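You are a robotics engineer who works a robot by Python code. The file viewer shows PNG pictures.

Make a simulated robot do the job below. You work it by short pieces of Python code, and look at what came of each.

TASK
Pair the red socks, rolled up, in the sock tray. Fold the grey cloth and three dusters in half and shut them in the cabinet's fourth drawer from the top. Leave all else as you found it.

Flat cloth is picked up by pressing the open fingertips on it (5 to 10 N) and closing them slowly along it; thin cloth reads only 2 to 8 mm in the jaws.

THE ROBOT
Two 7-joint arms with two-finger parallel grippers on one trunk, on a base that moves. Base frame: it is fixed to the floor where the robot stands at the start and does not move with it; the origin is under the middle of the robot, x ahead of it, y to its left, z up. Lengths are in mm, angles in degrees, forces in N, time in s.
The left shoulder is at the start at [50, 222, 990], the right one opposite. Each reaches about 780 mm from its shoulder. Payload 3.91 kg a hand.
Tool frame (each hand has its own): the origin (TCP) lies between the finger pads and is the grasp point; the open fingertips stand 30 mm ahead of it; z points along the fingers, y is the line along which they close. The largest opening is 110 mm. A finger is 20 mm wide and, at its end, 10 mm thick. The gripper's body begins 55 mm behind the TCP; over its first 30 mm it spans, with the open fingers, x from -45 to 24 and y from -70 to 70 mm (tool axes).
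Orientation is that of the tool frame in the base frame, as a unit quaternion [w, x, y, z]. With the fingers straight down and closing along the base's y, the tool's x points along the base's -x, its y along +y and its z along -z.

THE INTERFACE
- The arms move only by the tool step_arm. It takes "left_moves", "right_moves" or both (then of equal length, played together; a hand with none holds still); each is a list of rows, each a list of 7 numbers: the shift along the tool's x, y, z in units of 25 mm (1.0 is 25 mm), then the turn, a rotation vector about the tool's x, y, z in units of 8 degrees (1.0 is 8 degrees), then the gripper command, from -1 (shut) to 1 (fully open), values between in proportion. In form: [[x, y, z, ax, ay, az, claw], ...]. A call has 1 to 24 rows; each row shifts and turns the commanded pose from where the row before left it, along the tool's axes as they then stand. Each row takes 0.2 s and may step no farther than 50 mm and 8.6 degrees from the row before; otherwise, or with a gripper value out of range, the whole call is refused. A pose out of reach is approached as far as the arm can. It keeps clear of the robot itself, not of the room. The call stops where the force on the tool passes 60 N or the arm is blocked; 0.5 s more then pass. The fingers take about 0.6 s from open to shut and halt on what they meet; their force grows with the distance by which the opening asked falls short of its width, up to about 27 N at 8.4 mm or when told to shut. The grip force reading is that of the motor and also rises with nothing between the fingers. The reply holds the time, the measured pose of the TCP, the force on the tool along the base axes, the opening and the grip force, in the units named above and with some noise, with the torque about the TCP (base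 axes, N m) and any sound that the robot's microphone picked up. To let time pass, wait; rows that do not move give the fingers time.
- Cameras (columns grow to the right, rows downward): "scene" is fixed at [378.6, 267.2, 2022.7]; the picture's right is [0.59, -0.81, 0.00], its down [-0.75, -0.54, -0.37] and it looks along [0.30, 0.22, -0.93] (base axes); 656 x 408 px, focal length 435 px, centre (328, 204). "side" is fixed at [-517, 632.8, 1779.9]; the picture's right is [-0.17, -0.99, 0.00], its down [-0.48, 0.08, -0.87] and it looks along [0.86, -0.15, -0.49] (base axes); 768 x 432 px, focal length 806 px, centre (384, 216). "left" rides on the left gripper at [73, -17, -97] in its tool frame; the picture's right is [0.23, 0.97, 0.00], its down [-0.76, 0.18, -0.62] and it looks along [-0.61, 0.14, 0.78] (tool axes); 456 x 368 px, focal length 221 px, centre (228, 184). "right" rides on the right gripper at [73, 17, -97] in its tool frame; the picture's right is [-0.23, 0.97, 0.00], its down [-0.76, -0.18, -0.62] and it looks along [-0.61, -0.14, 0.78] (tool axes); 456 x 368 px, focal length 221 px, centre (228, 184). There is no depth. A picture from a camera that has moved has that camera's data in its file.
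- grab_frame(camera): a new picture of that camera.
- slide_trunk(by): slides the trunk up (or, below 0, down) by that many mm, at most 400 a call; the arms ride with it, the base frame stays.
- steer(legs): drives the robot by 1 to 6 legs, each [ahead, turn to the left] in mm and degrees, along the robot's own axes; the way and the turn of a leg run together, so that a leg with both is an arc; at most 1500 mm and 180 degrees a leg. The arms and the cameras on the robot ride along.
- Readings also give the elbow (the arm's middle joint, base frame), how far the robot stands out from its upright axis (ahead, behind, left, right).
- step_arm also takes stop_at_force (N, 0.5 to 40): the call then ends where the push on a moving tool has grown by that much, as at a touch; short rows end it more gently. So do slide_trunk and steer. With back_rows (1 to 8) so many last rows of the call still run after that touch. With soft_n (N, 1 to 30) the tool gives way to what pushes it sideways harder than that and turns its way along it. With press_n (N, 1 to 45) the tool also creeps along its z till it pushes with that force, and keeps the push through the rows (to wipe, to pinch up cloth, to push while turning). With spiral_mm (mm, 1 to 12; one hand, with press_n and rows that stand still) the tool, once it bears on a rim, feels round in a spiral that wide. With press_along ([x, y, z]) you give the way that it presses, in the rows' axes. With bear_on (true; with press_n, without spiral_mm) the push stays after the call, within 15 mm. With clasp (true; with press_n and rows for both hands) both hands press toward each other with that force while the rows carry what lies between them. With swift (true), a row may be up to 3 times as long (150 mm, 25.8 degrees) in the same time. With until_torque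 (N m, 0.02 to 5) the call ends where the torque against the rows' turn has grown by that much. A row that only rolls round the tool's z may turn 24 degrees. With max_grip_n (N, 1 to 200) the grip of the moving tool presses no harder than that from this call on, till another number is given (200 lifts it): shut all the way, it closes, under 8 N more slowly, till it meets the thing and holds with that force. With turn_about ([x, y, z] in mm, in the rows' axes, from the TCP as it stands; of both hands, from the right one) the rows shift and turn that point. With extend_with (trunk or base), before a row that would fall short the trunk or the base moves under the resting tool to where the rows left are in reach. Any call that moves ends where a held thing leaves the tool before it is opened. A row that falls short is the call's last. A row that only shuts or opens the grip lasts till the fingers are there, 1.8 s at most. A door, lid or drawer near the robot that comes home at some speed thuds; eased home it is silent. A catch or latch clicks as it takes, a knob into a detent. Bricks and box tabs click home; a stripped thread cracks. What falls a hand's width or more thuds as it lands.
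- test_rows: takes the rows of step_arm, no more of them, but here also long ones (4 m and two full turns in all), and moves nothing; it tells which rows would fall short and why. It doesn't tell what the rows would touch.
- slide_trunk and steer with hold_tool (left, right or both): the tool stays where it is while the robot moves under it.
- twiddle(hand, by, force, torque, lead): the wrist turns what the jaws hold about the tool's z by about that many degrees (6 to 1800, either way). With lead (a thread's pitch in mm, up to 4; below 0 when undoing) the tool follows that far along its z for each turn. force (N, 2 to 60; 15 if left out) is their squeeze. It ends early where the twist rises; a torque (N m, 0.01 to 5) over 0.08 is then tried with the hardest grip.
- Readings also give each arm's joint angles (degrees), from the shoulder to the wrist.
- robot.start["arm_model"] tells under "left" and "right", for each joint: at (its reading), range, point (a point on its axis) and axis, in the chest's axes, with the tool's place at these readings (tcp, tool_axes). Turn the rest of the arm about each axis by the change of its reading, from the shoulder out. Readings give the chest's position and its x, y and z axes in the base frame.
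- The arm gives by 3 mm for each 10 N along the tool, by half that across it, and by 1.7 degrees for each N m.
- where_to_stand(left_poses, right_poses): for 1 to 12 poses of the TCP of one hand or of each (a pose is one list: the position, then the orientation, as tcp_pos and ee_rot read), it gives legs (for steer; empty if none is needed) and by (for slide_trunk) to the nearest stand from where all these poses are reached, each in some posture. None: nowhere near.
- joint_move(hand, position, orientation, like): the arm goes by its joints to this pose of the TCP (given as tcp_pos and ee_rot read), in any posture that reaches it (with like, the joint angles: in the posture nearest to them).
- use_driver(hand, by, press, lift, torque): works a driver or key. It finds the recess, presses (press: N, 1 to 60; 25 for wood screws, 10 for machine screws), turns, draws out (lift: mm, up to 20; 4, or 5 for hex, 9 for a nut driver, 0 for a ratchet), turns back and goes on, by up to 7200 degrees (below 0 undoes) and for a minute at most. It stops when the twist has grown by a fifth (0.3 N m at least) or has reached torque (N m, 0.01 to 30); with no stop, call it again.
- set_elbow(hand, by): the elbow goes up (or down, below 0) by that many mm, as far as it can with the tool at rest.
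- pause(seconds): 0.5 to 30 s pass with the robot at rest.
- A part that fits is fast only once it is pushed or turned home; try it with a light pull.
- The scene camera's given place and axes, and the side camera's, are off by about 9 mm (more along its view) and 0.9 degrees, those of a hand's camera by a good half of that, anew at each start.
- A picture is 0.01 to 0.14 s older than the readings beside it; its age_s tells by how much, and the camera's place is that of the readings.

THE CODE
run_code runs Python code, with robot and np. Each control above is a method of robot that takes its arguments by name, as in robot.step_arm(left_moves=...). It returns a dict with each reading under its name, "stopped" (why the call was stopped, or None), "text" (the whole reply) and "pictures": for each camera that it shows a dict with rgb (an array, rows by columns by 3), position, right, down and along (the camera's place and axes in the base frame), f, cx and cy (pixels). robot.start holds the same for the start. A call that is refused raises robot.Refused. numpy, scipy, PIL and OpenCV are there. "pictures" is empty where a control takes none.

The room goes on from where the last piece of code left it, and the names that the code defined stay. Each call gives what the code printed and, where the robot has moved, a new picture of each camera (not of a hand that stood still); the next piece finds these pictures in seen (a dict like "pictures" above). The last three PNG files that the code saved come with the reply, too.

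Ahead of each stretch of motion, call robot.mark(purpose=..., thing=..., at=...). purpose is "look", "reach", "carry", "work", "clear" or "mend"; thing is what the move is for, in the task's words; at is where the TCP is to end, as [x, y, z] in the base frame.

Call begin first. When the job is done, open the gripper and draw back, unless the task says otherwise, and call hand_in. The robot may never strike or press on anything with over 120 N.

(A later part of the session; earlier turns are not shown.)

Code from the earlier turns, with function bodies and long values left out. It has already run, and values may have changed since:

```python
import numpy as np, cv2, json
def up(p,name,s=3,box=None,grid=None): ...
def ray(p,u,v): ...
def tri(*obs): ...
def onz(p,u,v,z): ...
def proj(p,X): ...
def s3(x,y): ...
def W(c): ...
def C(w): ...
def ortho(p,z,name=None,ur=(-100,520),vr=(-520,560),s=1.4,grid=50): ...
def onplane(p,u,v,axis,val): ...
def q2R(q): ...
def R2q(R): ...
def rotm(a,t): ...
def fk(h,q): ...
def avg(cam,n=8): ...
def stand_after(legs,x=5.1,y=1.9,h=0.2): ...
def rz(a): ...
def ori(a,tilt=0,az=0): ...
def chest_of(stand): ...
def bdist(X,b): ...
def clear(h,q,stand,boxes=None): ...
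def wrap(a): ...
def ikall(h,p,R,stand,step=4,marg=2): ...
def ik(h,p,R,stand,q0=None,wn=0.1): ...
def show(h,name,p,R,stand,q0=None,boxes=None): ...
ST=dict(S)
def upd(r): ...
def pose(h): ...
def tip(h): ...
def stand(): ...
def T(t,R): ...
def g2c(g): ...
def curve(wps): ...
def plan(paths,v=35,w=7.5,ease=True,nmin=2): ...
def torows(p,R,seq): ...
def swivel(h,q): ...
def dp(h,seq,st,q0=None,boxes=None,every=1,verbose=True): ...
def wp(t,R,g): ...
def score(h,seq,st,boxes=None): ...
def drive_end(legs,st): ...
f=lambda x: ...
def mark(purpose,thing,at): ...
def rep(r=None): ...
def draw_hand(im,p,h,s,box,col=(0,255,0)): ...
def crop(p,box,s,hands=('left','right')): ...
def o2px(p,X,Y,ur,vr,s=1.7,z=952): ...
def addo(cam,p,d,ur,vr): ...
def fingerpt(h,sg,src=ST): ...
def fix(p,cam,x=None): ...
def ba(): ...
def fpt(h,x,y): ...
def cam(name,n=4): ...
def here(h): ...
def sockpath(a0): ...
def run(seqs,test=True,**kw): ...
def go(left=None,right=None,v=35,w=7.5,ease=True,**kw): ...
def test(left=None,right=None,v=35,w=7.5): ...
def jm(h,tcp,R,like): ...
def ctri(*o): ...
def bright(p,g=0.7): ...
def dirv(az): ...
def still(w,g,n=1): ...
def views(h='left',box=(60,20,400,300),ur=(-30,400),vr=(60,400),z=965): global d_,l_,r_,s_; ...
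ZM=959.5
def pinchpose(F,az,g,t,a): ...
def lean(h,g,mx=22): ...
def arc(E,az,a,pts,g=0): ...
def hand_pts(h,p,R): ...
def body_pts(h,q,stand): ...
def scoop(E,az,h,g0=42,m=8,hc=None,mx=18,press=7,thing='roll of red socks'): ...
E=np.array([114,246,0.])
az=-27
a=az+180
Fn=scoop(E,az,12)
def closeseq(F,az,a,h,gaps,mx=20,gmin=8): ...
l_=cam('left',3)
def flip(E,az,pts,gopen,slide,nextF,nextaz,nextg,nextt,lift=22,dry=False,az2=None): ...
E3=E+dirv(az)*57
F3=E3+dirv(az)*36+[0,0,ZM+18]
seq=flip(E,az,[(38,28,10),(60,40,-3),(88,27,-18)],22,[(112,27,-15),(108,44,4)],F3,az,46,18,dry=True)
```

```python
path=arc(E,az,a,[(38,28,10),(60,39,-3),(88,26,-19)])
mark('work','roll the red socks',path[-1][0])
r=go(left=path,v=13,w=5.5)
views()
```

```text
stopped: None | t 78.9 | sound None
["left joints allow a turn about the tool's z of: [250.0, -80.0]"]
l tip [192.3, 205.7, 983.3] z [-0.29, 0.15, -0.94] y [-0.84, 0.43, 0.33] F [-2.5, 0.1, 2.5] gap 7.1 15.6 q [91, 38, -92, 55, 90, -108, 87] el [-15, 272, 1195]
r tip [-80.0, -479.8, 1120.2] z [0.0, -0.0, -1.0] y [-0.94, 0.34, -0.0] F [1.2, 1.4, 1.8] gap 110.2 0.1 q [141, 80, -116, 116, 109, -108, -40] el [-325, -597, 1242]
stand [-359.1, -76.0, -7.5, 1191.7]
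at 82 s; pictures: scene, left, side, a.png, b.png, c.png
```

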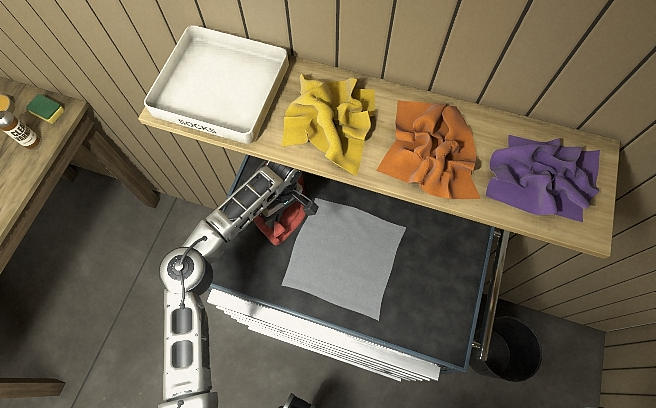

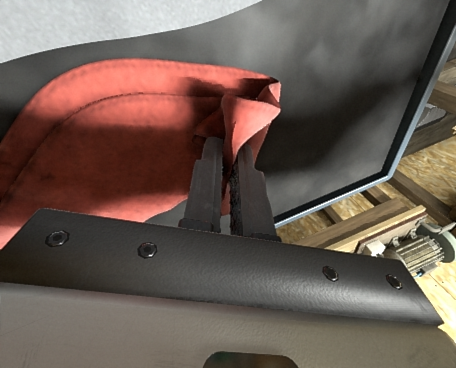

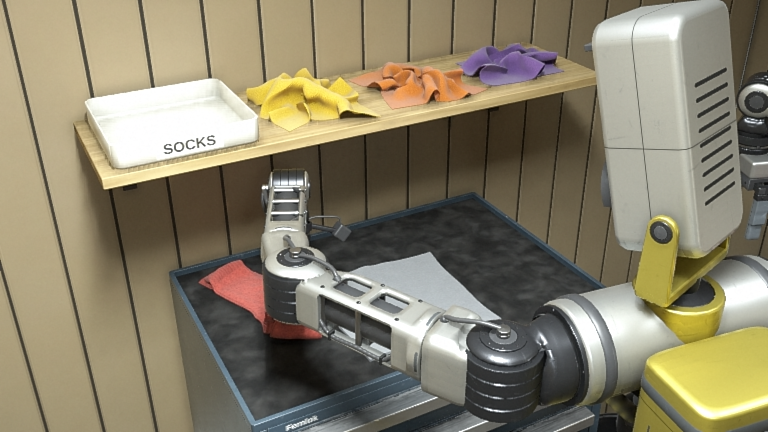

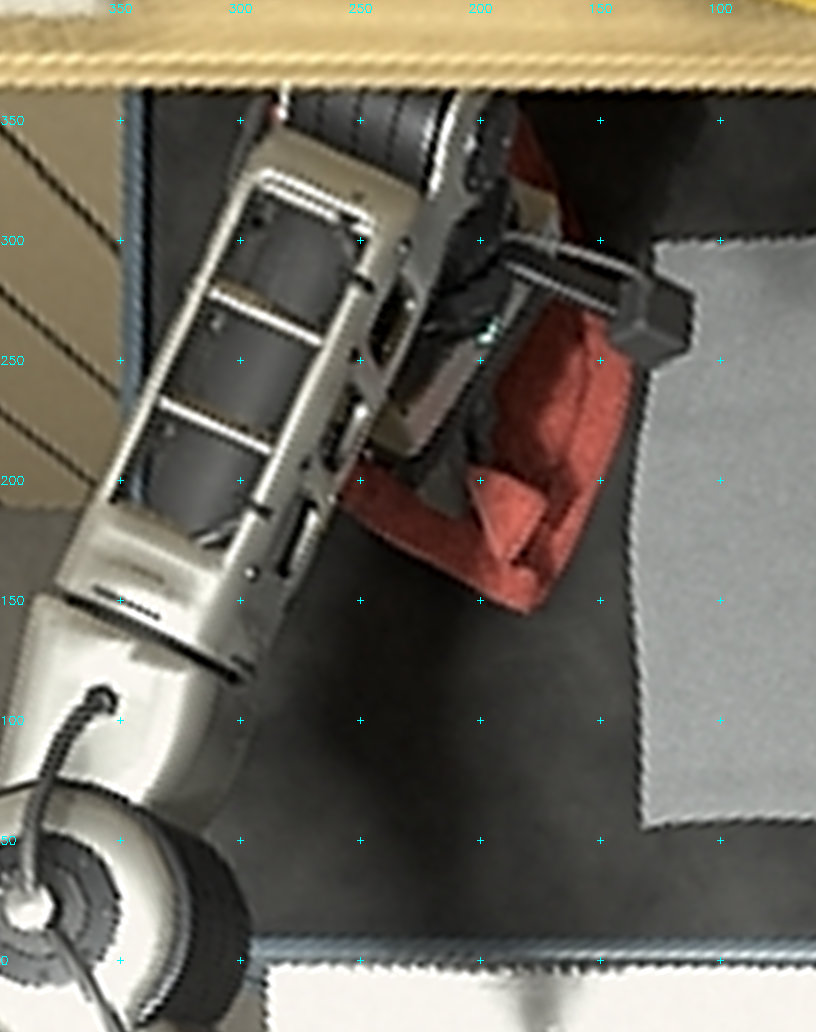

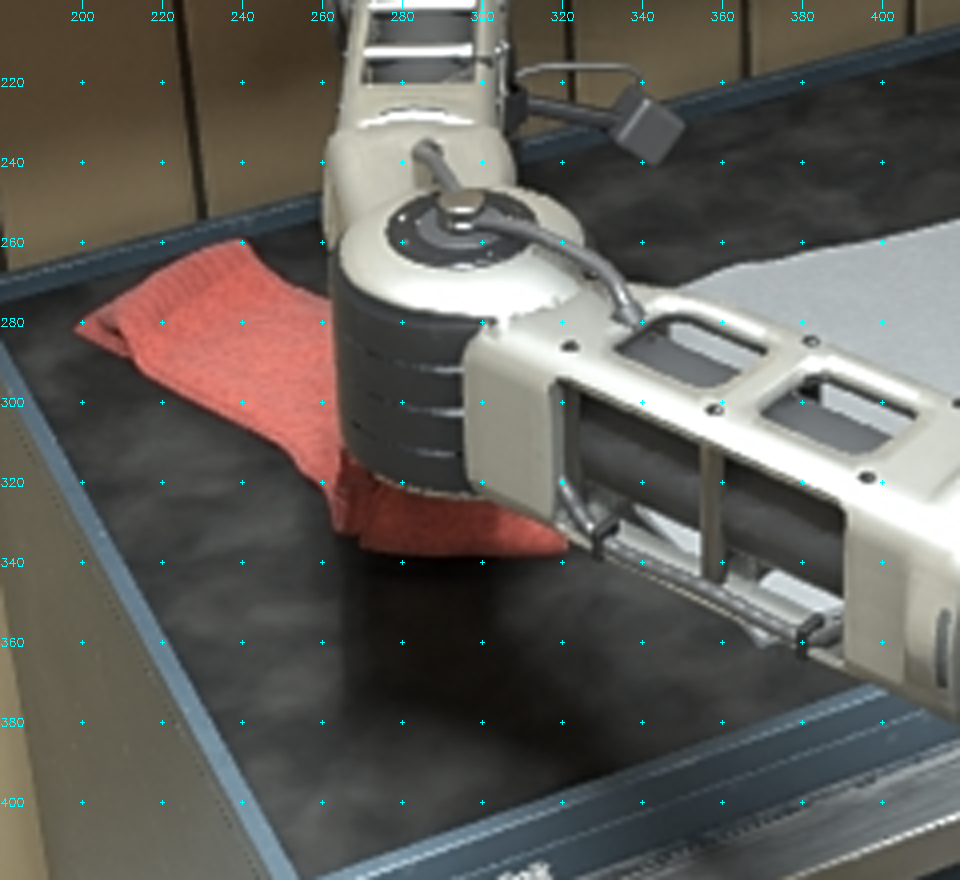

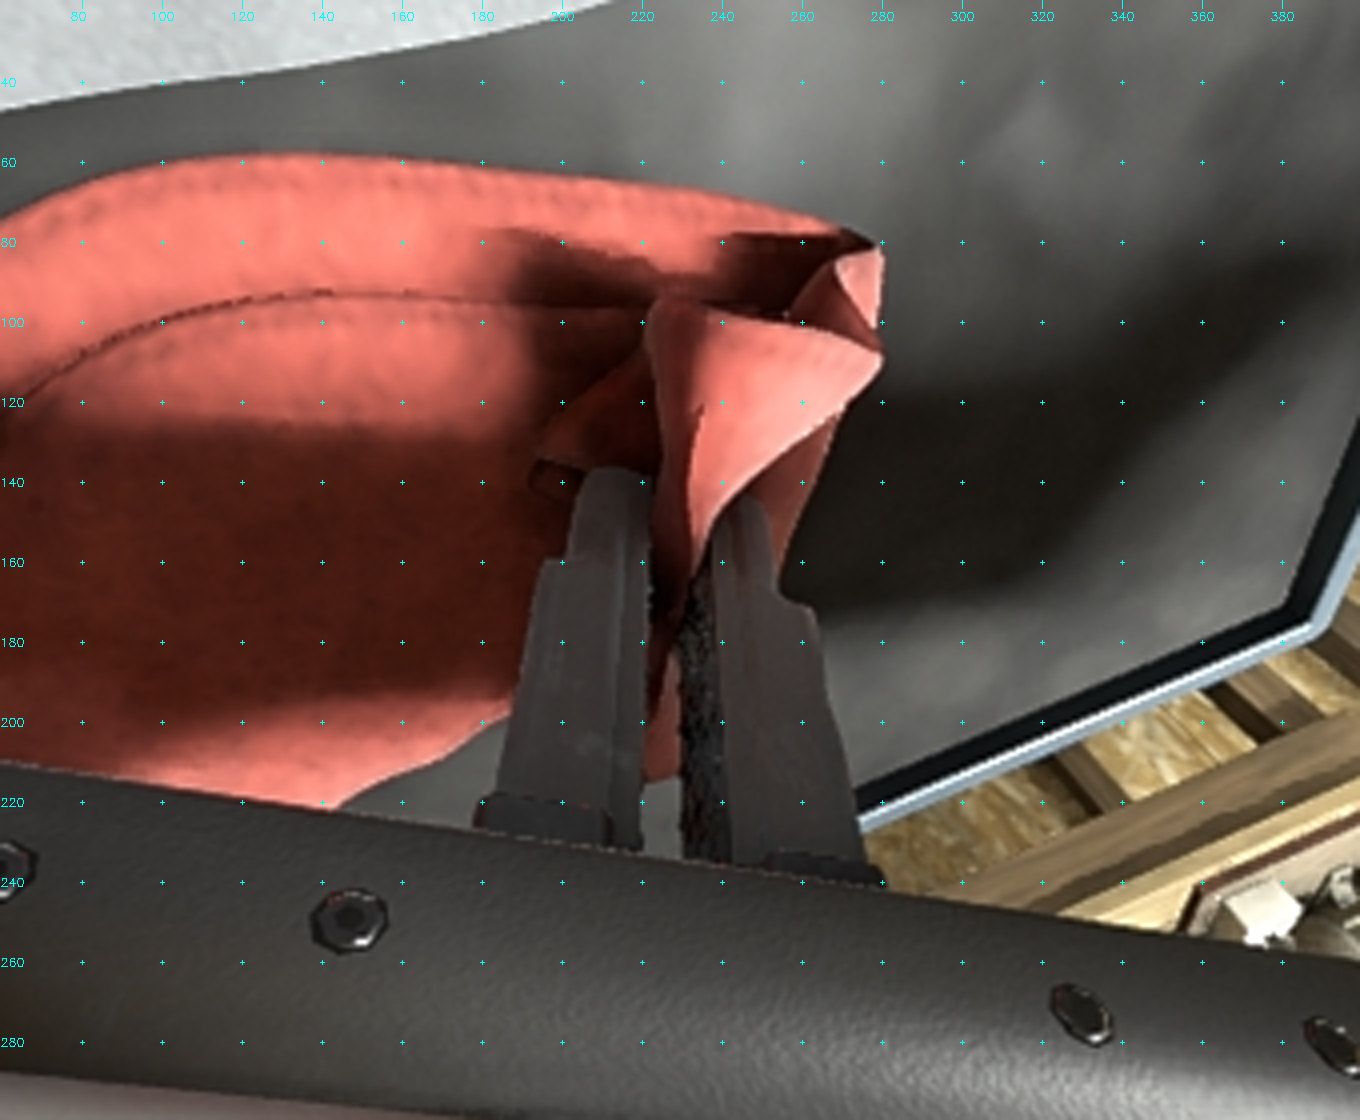

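```python
E3=np.array([168,218,0.]);F3=E3+dirv(az)*38+[0,0,ZM+18]
p0=here('left');pre=pinchpose(F3+[0,0,30],az,46,18,a)
seq=still(p0,24)+plan({'left':[(p0[0],p0[1],24)]+arc(E,az,a,[(118,26,-15)],24)+arc(E,az,a,[(114,39,3)],30)+[pre]},v=14,w=6)['left']
dp('left',seq,stand(),np.array(ST['left_joint angles']),verbose=False)
mark('work','roll the red socks',pre[0])
r=run({'left':seq})
views()
```

```text
max joint step 9.0 min clear {'shelf': (12, 5), 'tray': (43, 5), 'top': (80, 0), 'handles': (150, 10), 'wall': (146, 3)}
stopped: None | t 86.0 | sound None
["left joints allow a turn about the tool's z of: [270.0, -70.0]"]
l tip [182.8, 210.8, 1000.4] z [0.28, -0.14, -0.95] y [-0.85, 0.43, -0.31] F [0.0, -0.9, 3.0] gap 44.2 0.1 q [88, 70, -84, 98, 87, -76, 99] el [-124, 392, 1190]
r tip [-79.9, -479.8, 1120.2] z [0.0, -0.0, -1.0] y [-0.94, 0.34, -0.0] F [1.5, 1.5, 1.8] gap 110.2 0.1 q [141, 80, -116, 116, 109, -108, -40] el [-326, -597, 1243]
stand [-359.0, -76.0, -7.5, 1193.1]
at 86 s; pictures: scene, left, side, a.png, b.png, c.png
```

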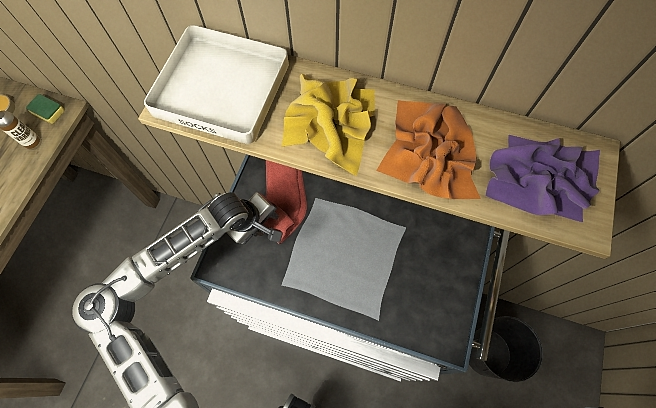

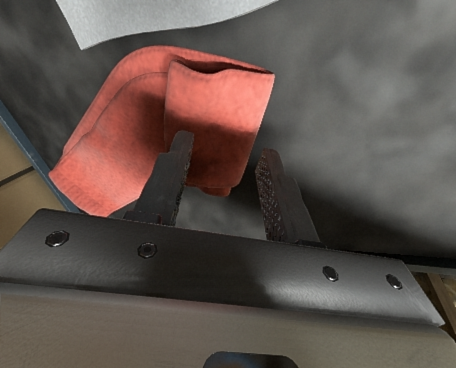

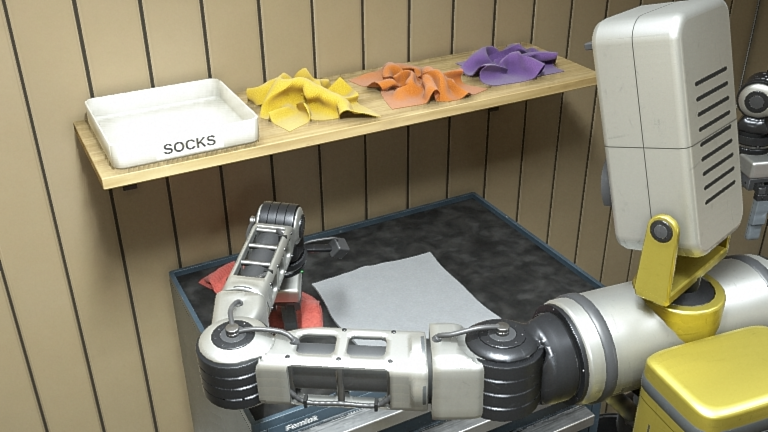

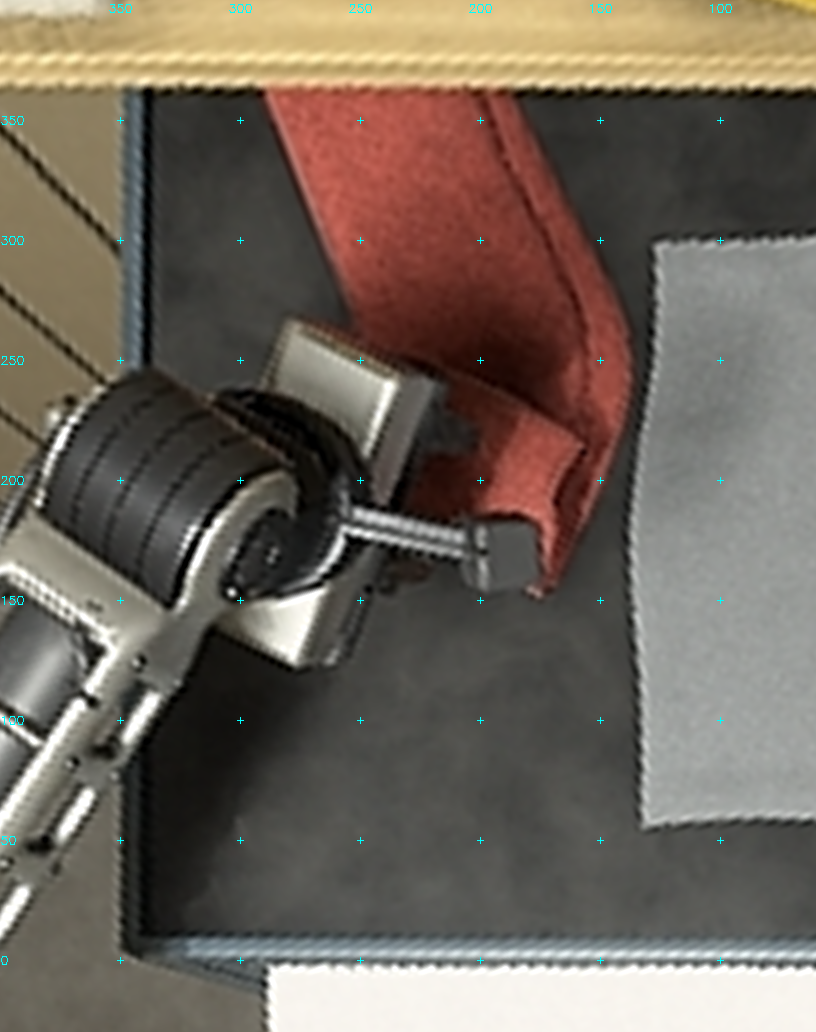

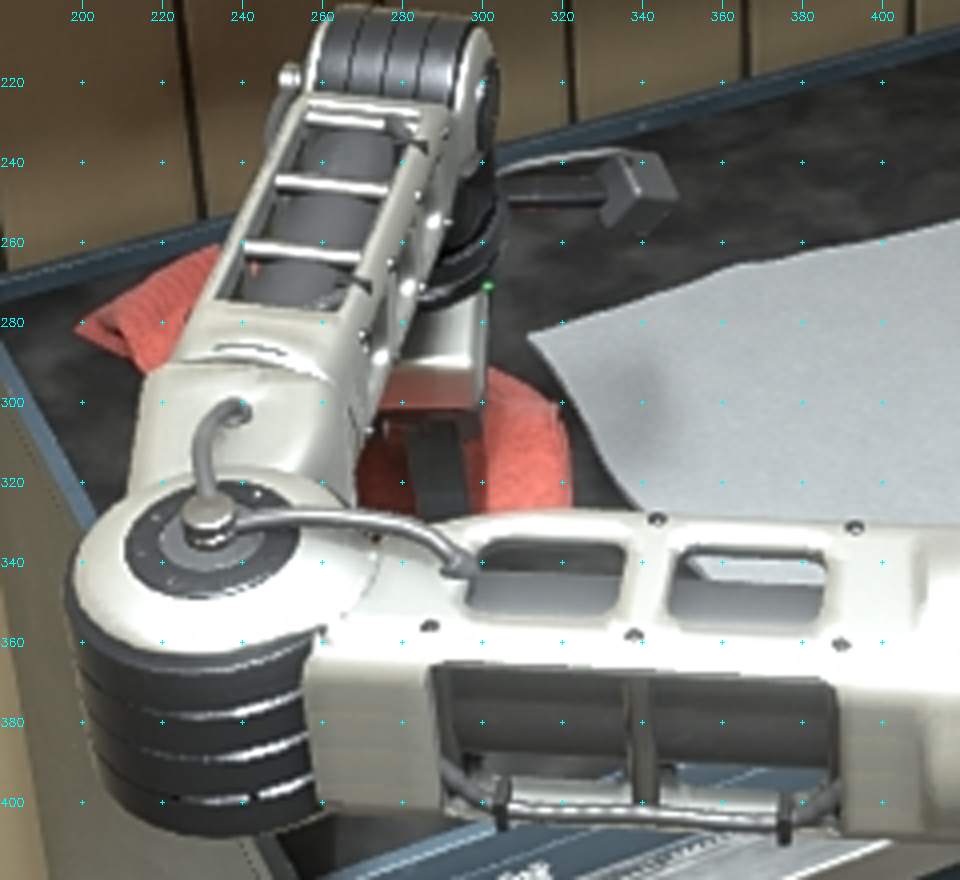

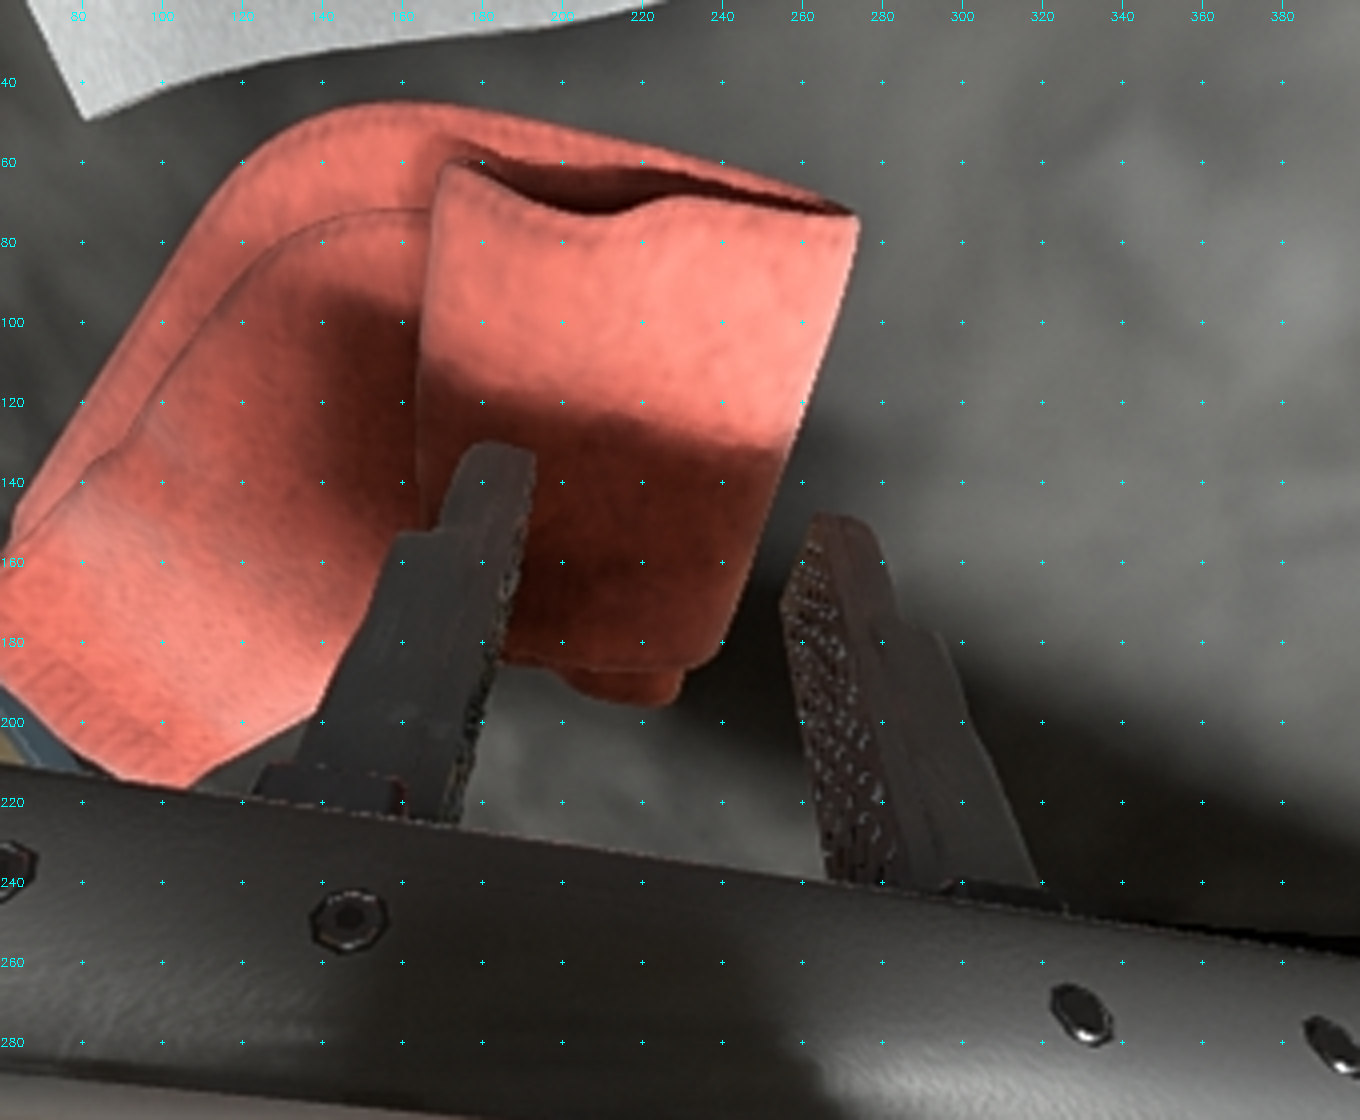

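```python
for n,(u,v,z) in dict(R=(274,75,965),M=(256,135,968),L=(238,184,970),L2=(228,195,964),FR=(172,60,976),FM=(164,130,978)).items(): print(n,C(onz(l_,u,v,z)).round(1))
ortho(l_,968,'a.png',(120,460),(100,340),3.4,25)
```

```text
R [152.5 174.4 965. ]
M [170.  212.4 968. ]
L [192.7 254.6 970. ]
L2 [208.  270.7 964. ]
FR [216.  151.4 976. ]
FM [241.2 196.3 978. ]
at 86 s; pictures: a.png
```

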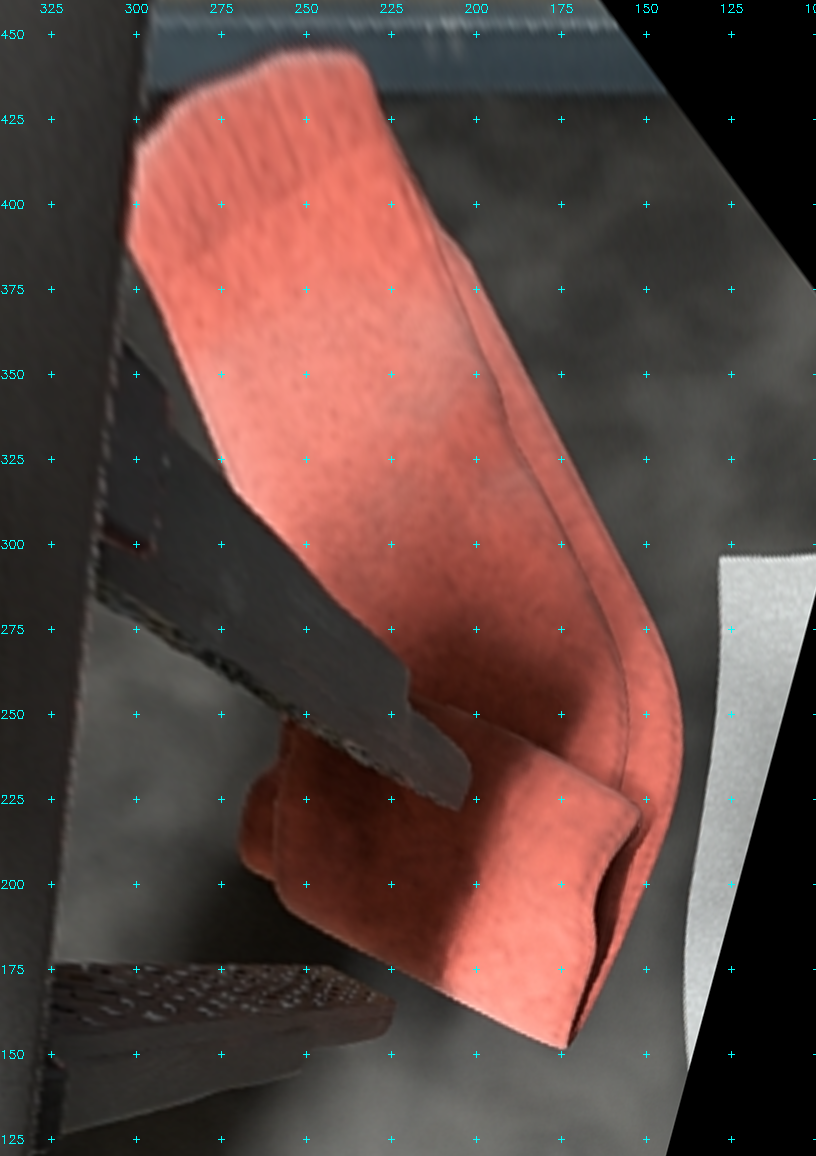

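```python
E=np.array([172,215,0.]);az=-27;a=az+180
Fn=scoop(E,az,17,g0=45,m=9,mx=20)
if ST['left_wrist_force'][2]<4.5:
    r=robot.step_arm(left_moves=[[0,0,0,0,0,0,g2c(45)]]*3,press_n=7);rep(r);p,R=pose('left');Fn=tip('left')-R[:,1]*45/2
mark('work','roll the red socks',pose('left')[0])
r=run({'left':closeseq(Fn,az,a,17,[40,35,30,25,20,14,0,0],25,15)},press_n=7)
l_=cam('left',3);up(l_,'c.png',4,(60,20,400,300),20)
```

```text
stopped: None | t 87.1 | sound None
["left joints allow a turn about the tool's z of: [270.0, -70.0]"]
l tip [185.0, 208.2, 970.8] z [0.28, -0.14, -0.95] y [-0.85, 0.43, -0.31] F [0.2, -0.7, 3.1] gap 44.5 0.2 q [84, 69, -85, 97, 85, -72, 99] el [-121, 390, 1182]
r tip [-80.0, -479.8, 1120.2] z [0.0, -0.0, -1.0] y [-0.94, 0.34, -0.0] F [1.5, 1.6, 1.8] gap 110.2 0.0 q [141, 80, -116, 116, 109, -108, -40] el [-326, -597, 1243]
stand [-359.1, -76.0, -7.5, 1193.1]
stopped: None | t 88.0 | sound None
["left joints allow a turn about the tool's z of: [270.0, -70.0]"]
l tip [185.2, 208.1, 970.0] z [0.27, -0.14, -0.95] y [-0.85, 0.43, -0.31] F [-1.6, -0.7, 6.5] gap 44.5 1.0 q [84, 69, -85, 97, 85, -72, 99] el [-121, 390, 1182]
r tip [-80.3, -480.0, 1120.2] z [0.01, -0.0, -1.0] y [-0.94, 0.34, -0.01] F [1.6, 1.7, 1.6] gap 110.2 0.0 q [141, 80, -116, 116, 109, -108, -40] el [-326, -597, 1243]
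stand [-359.6, -76.1, -7.5, 1193.1]
front edge [204.2 198.4 976.9] moment [-0.02, -0.12, 0.2]
stopped: None | t 90.2 | sound None
["left joints allow a turn about the tool's z of: [270.0, -70.0]"]
l tip [199.4, 201.2, 970.6] z [0.38, -0.19, -0.91] y [-0.81, 0.41, -0.43] F [-1.5, -0.1, 5.9] gap 8.2 27.0 q [82, 71, -84, 99, 83, -64, 100] el [-130, 395, 1178]
r tip [-80.0, -479.8, 1120.2] z [0.01, -0.0, -1.0] y [-0.94, 0.34, -0.01] F [1.5, 1.8, 1.5] gap 110.2 0.0 q [141, 80, -116, 116, 109, -108, -40] el [-326, -597, 1243]
stand [-359.3, -76.0, -7.5, 1193.1]
at 92 s; pictures: scene, left, side, c.png
```

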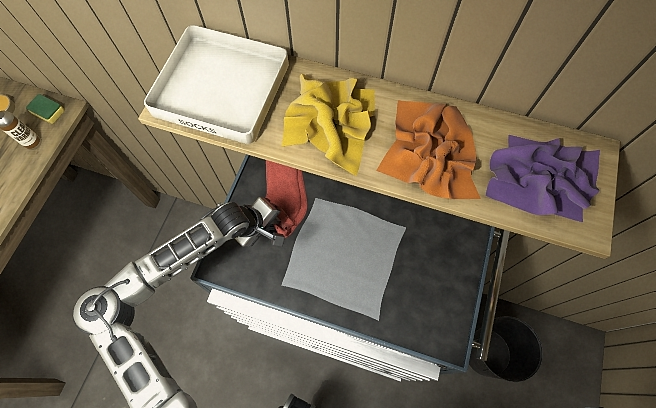

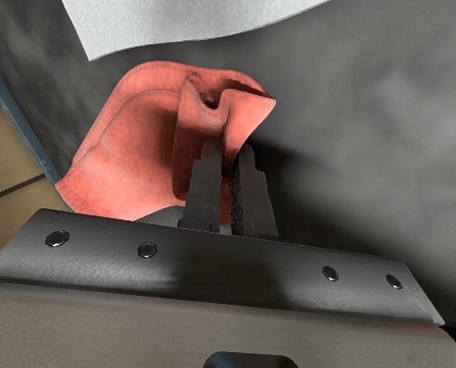

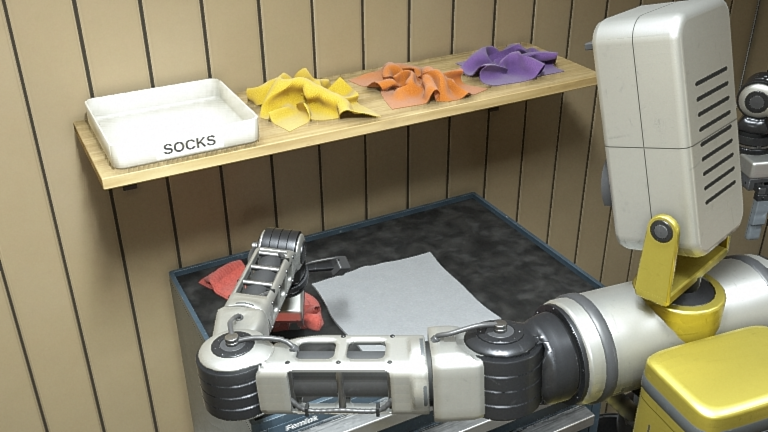

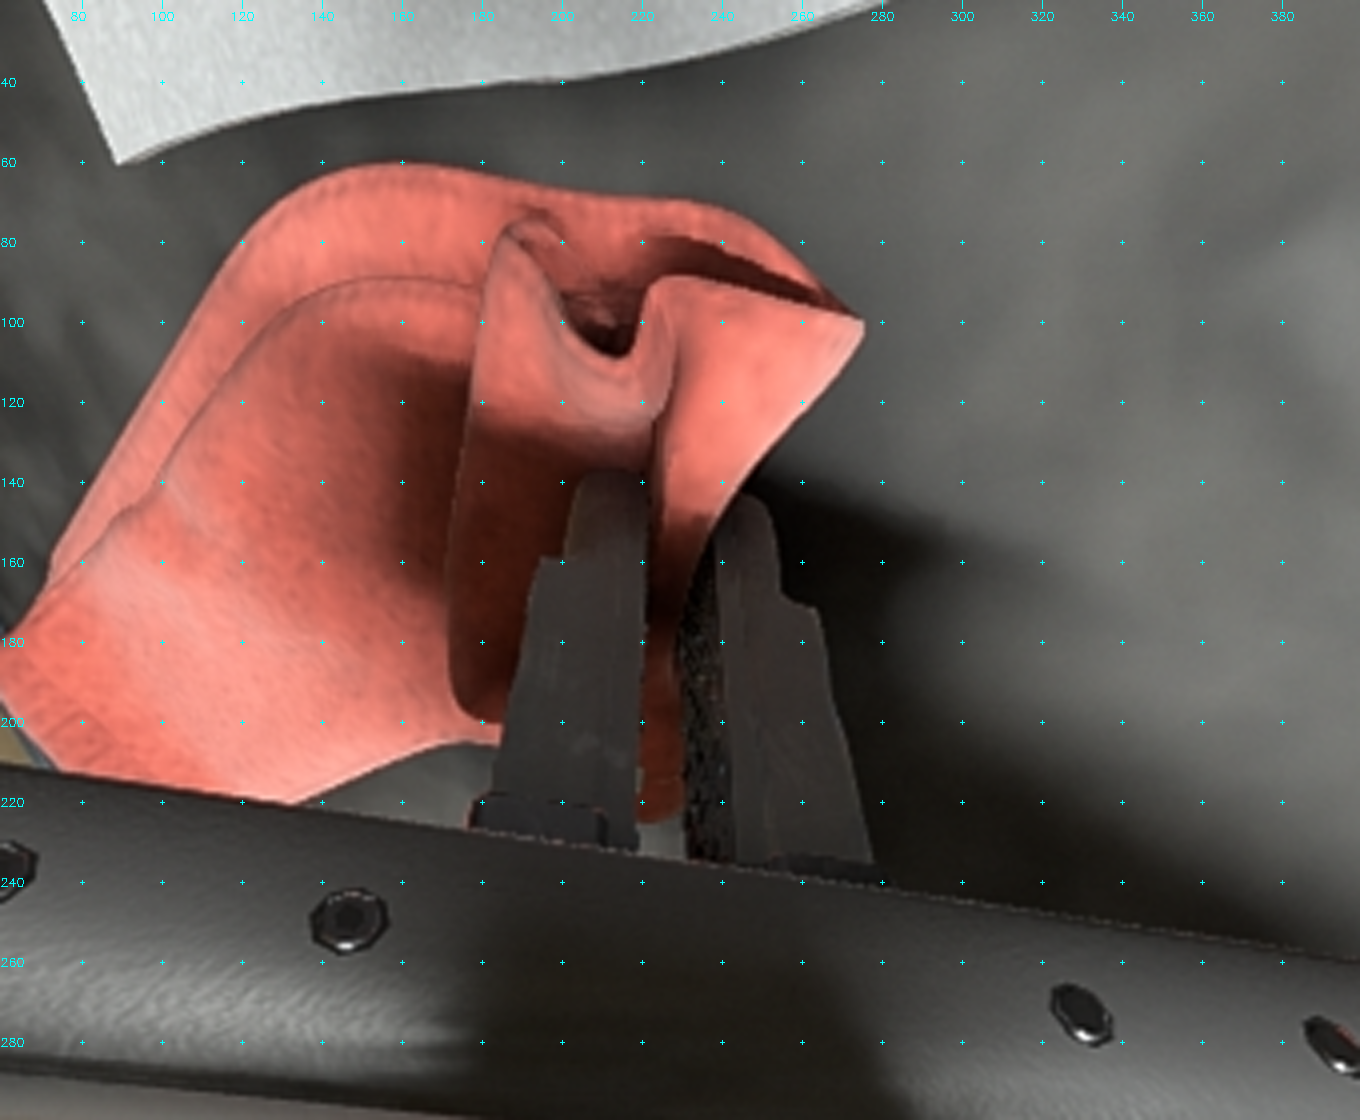

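```python
path=[wp([180,206,980],ori(152,24,-28),0),wp([56,224,980],ori(147,20,-33),0)]
mark('work','roll the red socks',path[-1][0])
r=go(left=path,v=20,w=5)
views()
```

```text
stopped: None | t 94.0 | sound None
["left joints allow a turn about the tool's z of: [260.0, -70.0]"]
l tip [56.2, 223.7, 979.1] z [0.29, -0.19, -0.94] y [-0.79, 0.51, -0.34] F [0.4, 0.2, 1.3] gap 8.2 26.8 q [80, 94, -82, 126, 87, -68, 97] el [-241, 433, 1196]
r tip [-80.0, -479.8, 1120.2] z [0.0, -0.0, -1.0] y [-0.94, 0.34, -0.0] F [1.2, 1.8, 1.5] gap 110.2 0.0 q [141, 80, -116, 116, 109, -108, -40] el [-326, -597, 1243]
stand [-359.1, -76.0, -7.5, 1193.1]
at 94 s; pictures: scene, left, side, a.png, b.png, c.png
```

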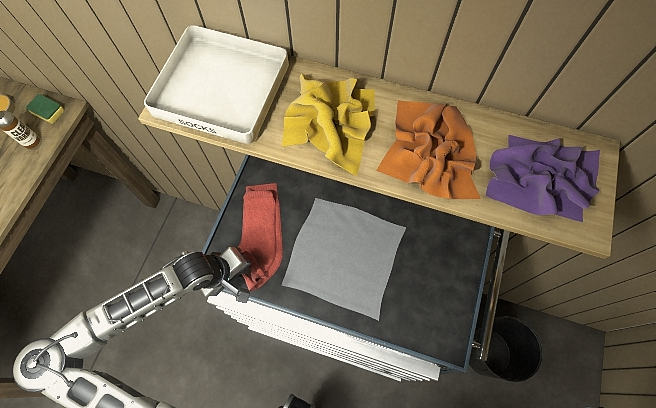

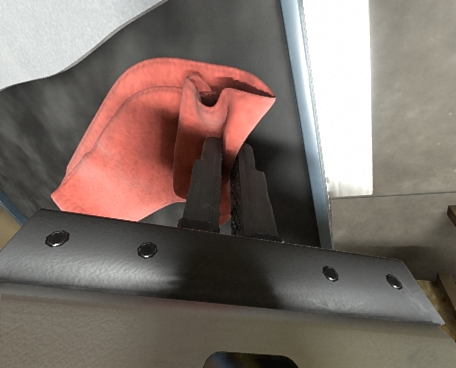

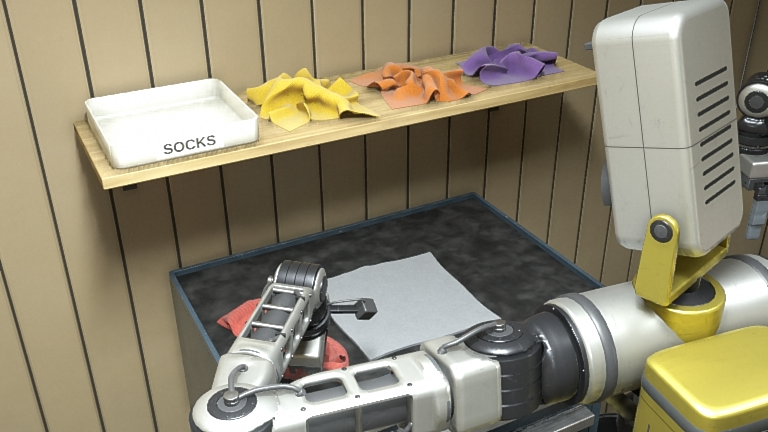

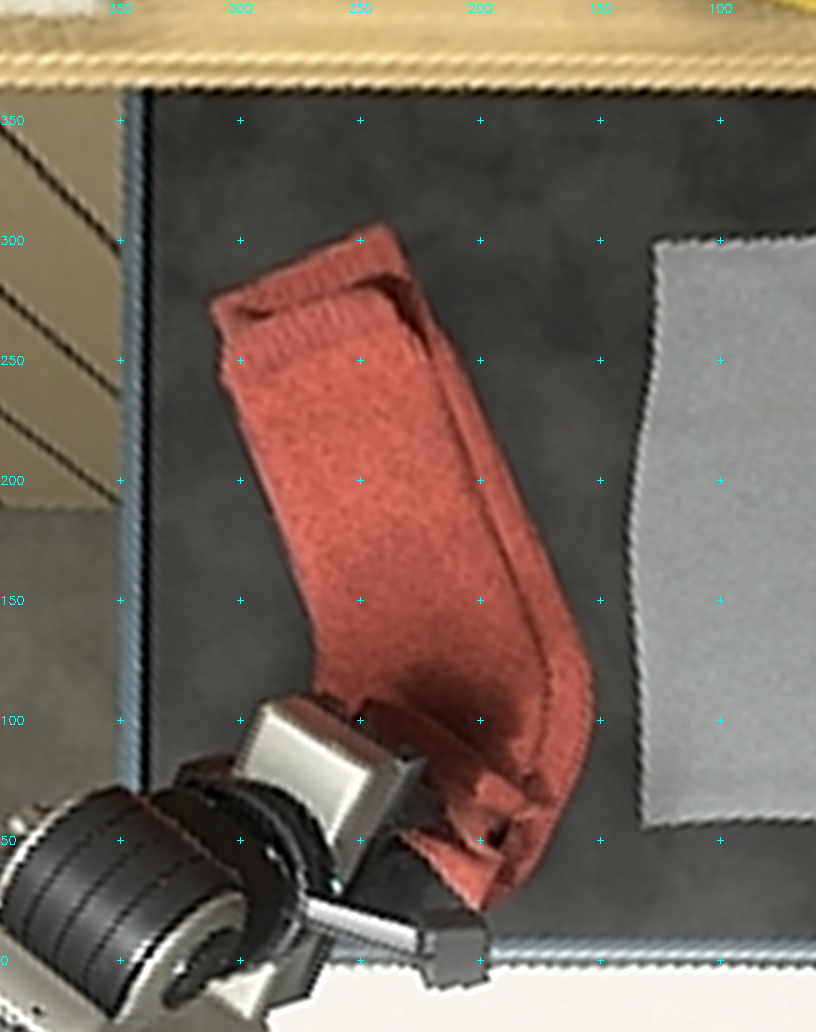

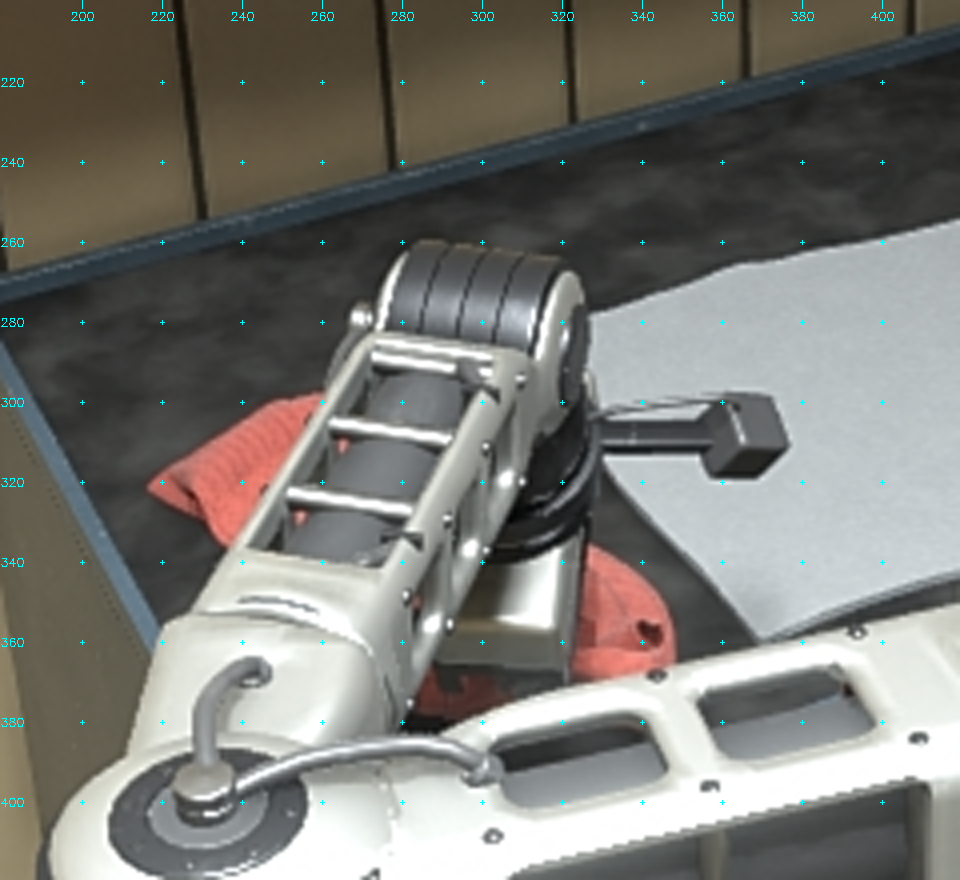

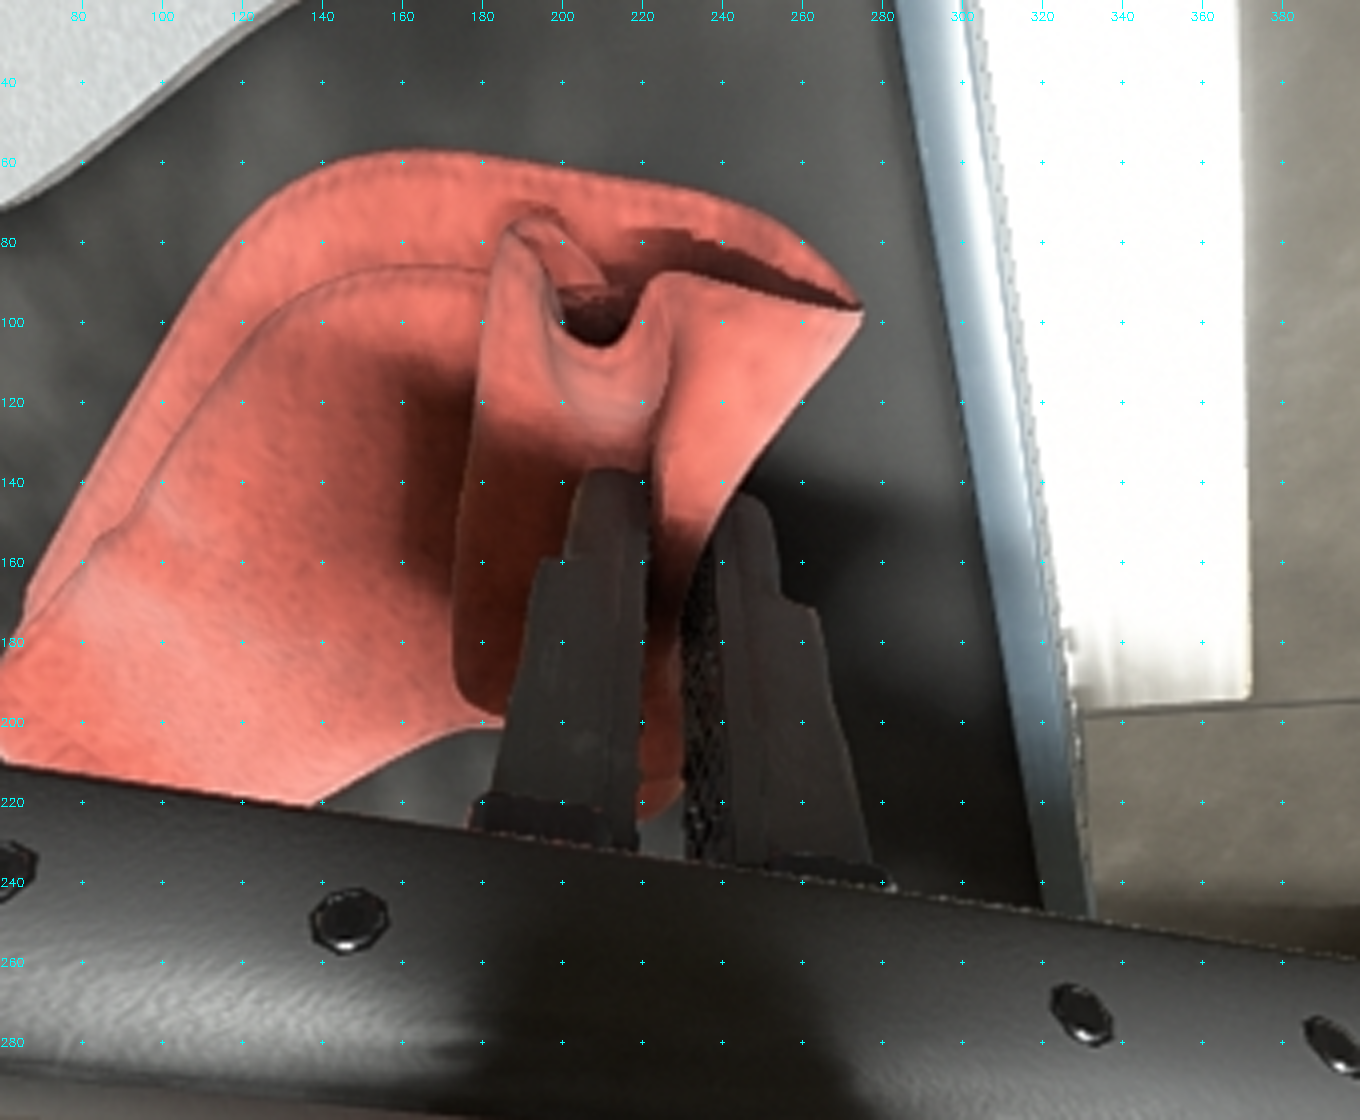

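```python
def fw(u,v,h,az,t,g=0): return wp([u,v,ZM+h],ori(az+180,t,az),g)
path=[fw(70,222,48,-24,12),fw(106,218,62,-4,-2),fw(130,218,52,10,-13),fw(148,221,34,20,-24)]
seqs=test(left=path,v=14,w=6)
dp('left',seqs['left'],stand(),np.array(ST['left_joint angles']),verbose=False)
mark('work','roll the red socks',path[-1][0])
r=run(seqs)
views()
```

```text
14 rows: every row is in reach
max joint step 27.0 min clear {'shelf': (19, 11), 'tray': (43, 11), 'top': (82, 13), 'handles': (106, 0), 'wall': (198, 13)}
stopped: None | t 97.3 | sound None
["left joints allow a turn about the tool's z of: [300.0, -40.0]"]
l tip [148.2, 221.1, 993.3] z [-0.38, -0.14, -0.91] y [-0.86, -0.31, 0.41] F [0.2, -0.6, 1.8] gap 7.8 26.3 q [85, 50, -80, 61, 100, -112, 132] el [-46, 323, 1180]
r tip [-80.0, -479.8, 1120.2] z [0.0, -0.0, -1.0] y [-0.94, 0.34, -0.0] F [1.1, 1.4, 1.6] gap 110.2 0.2 q [141, 80, -116, 116, 108, -108, -40] el [-326, -597, 1244]
stand [-359.1, -76.0, -7.5, 1195.6]
at 100 s; pictures: scene, left, side, a.png, b.png, c.png
```

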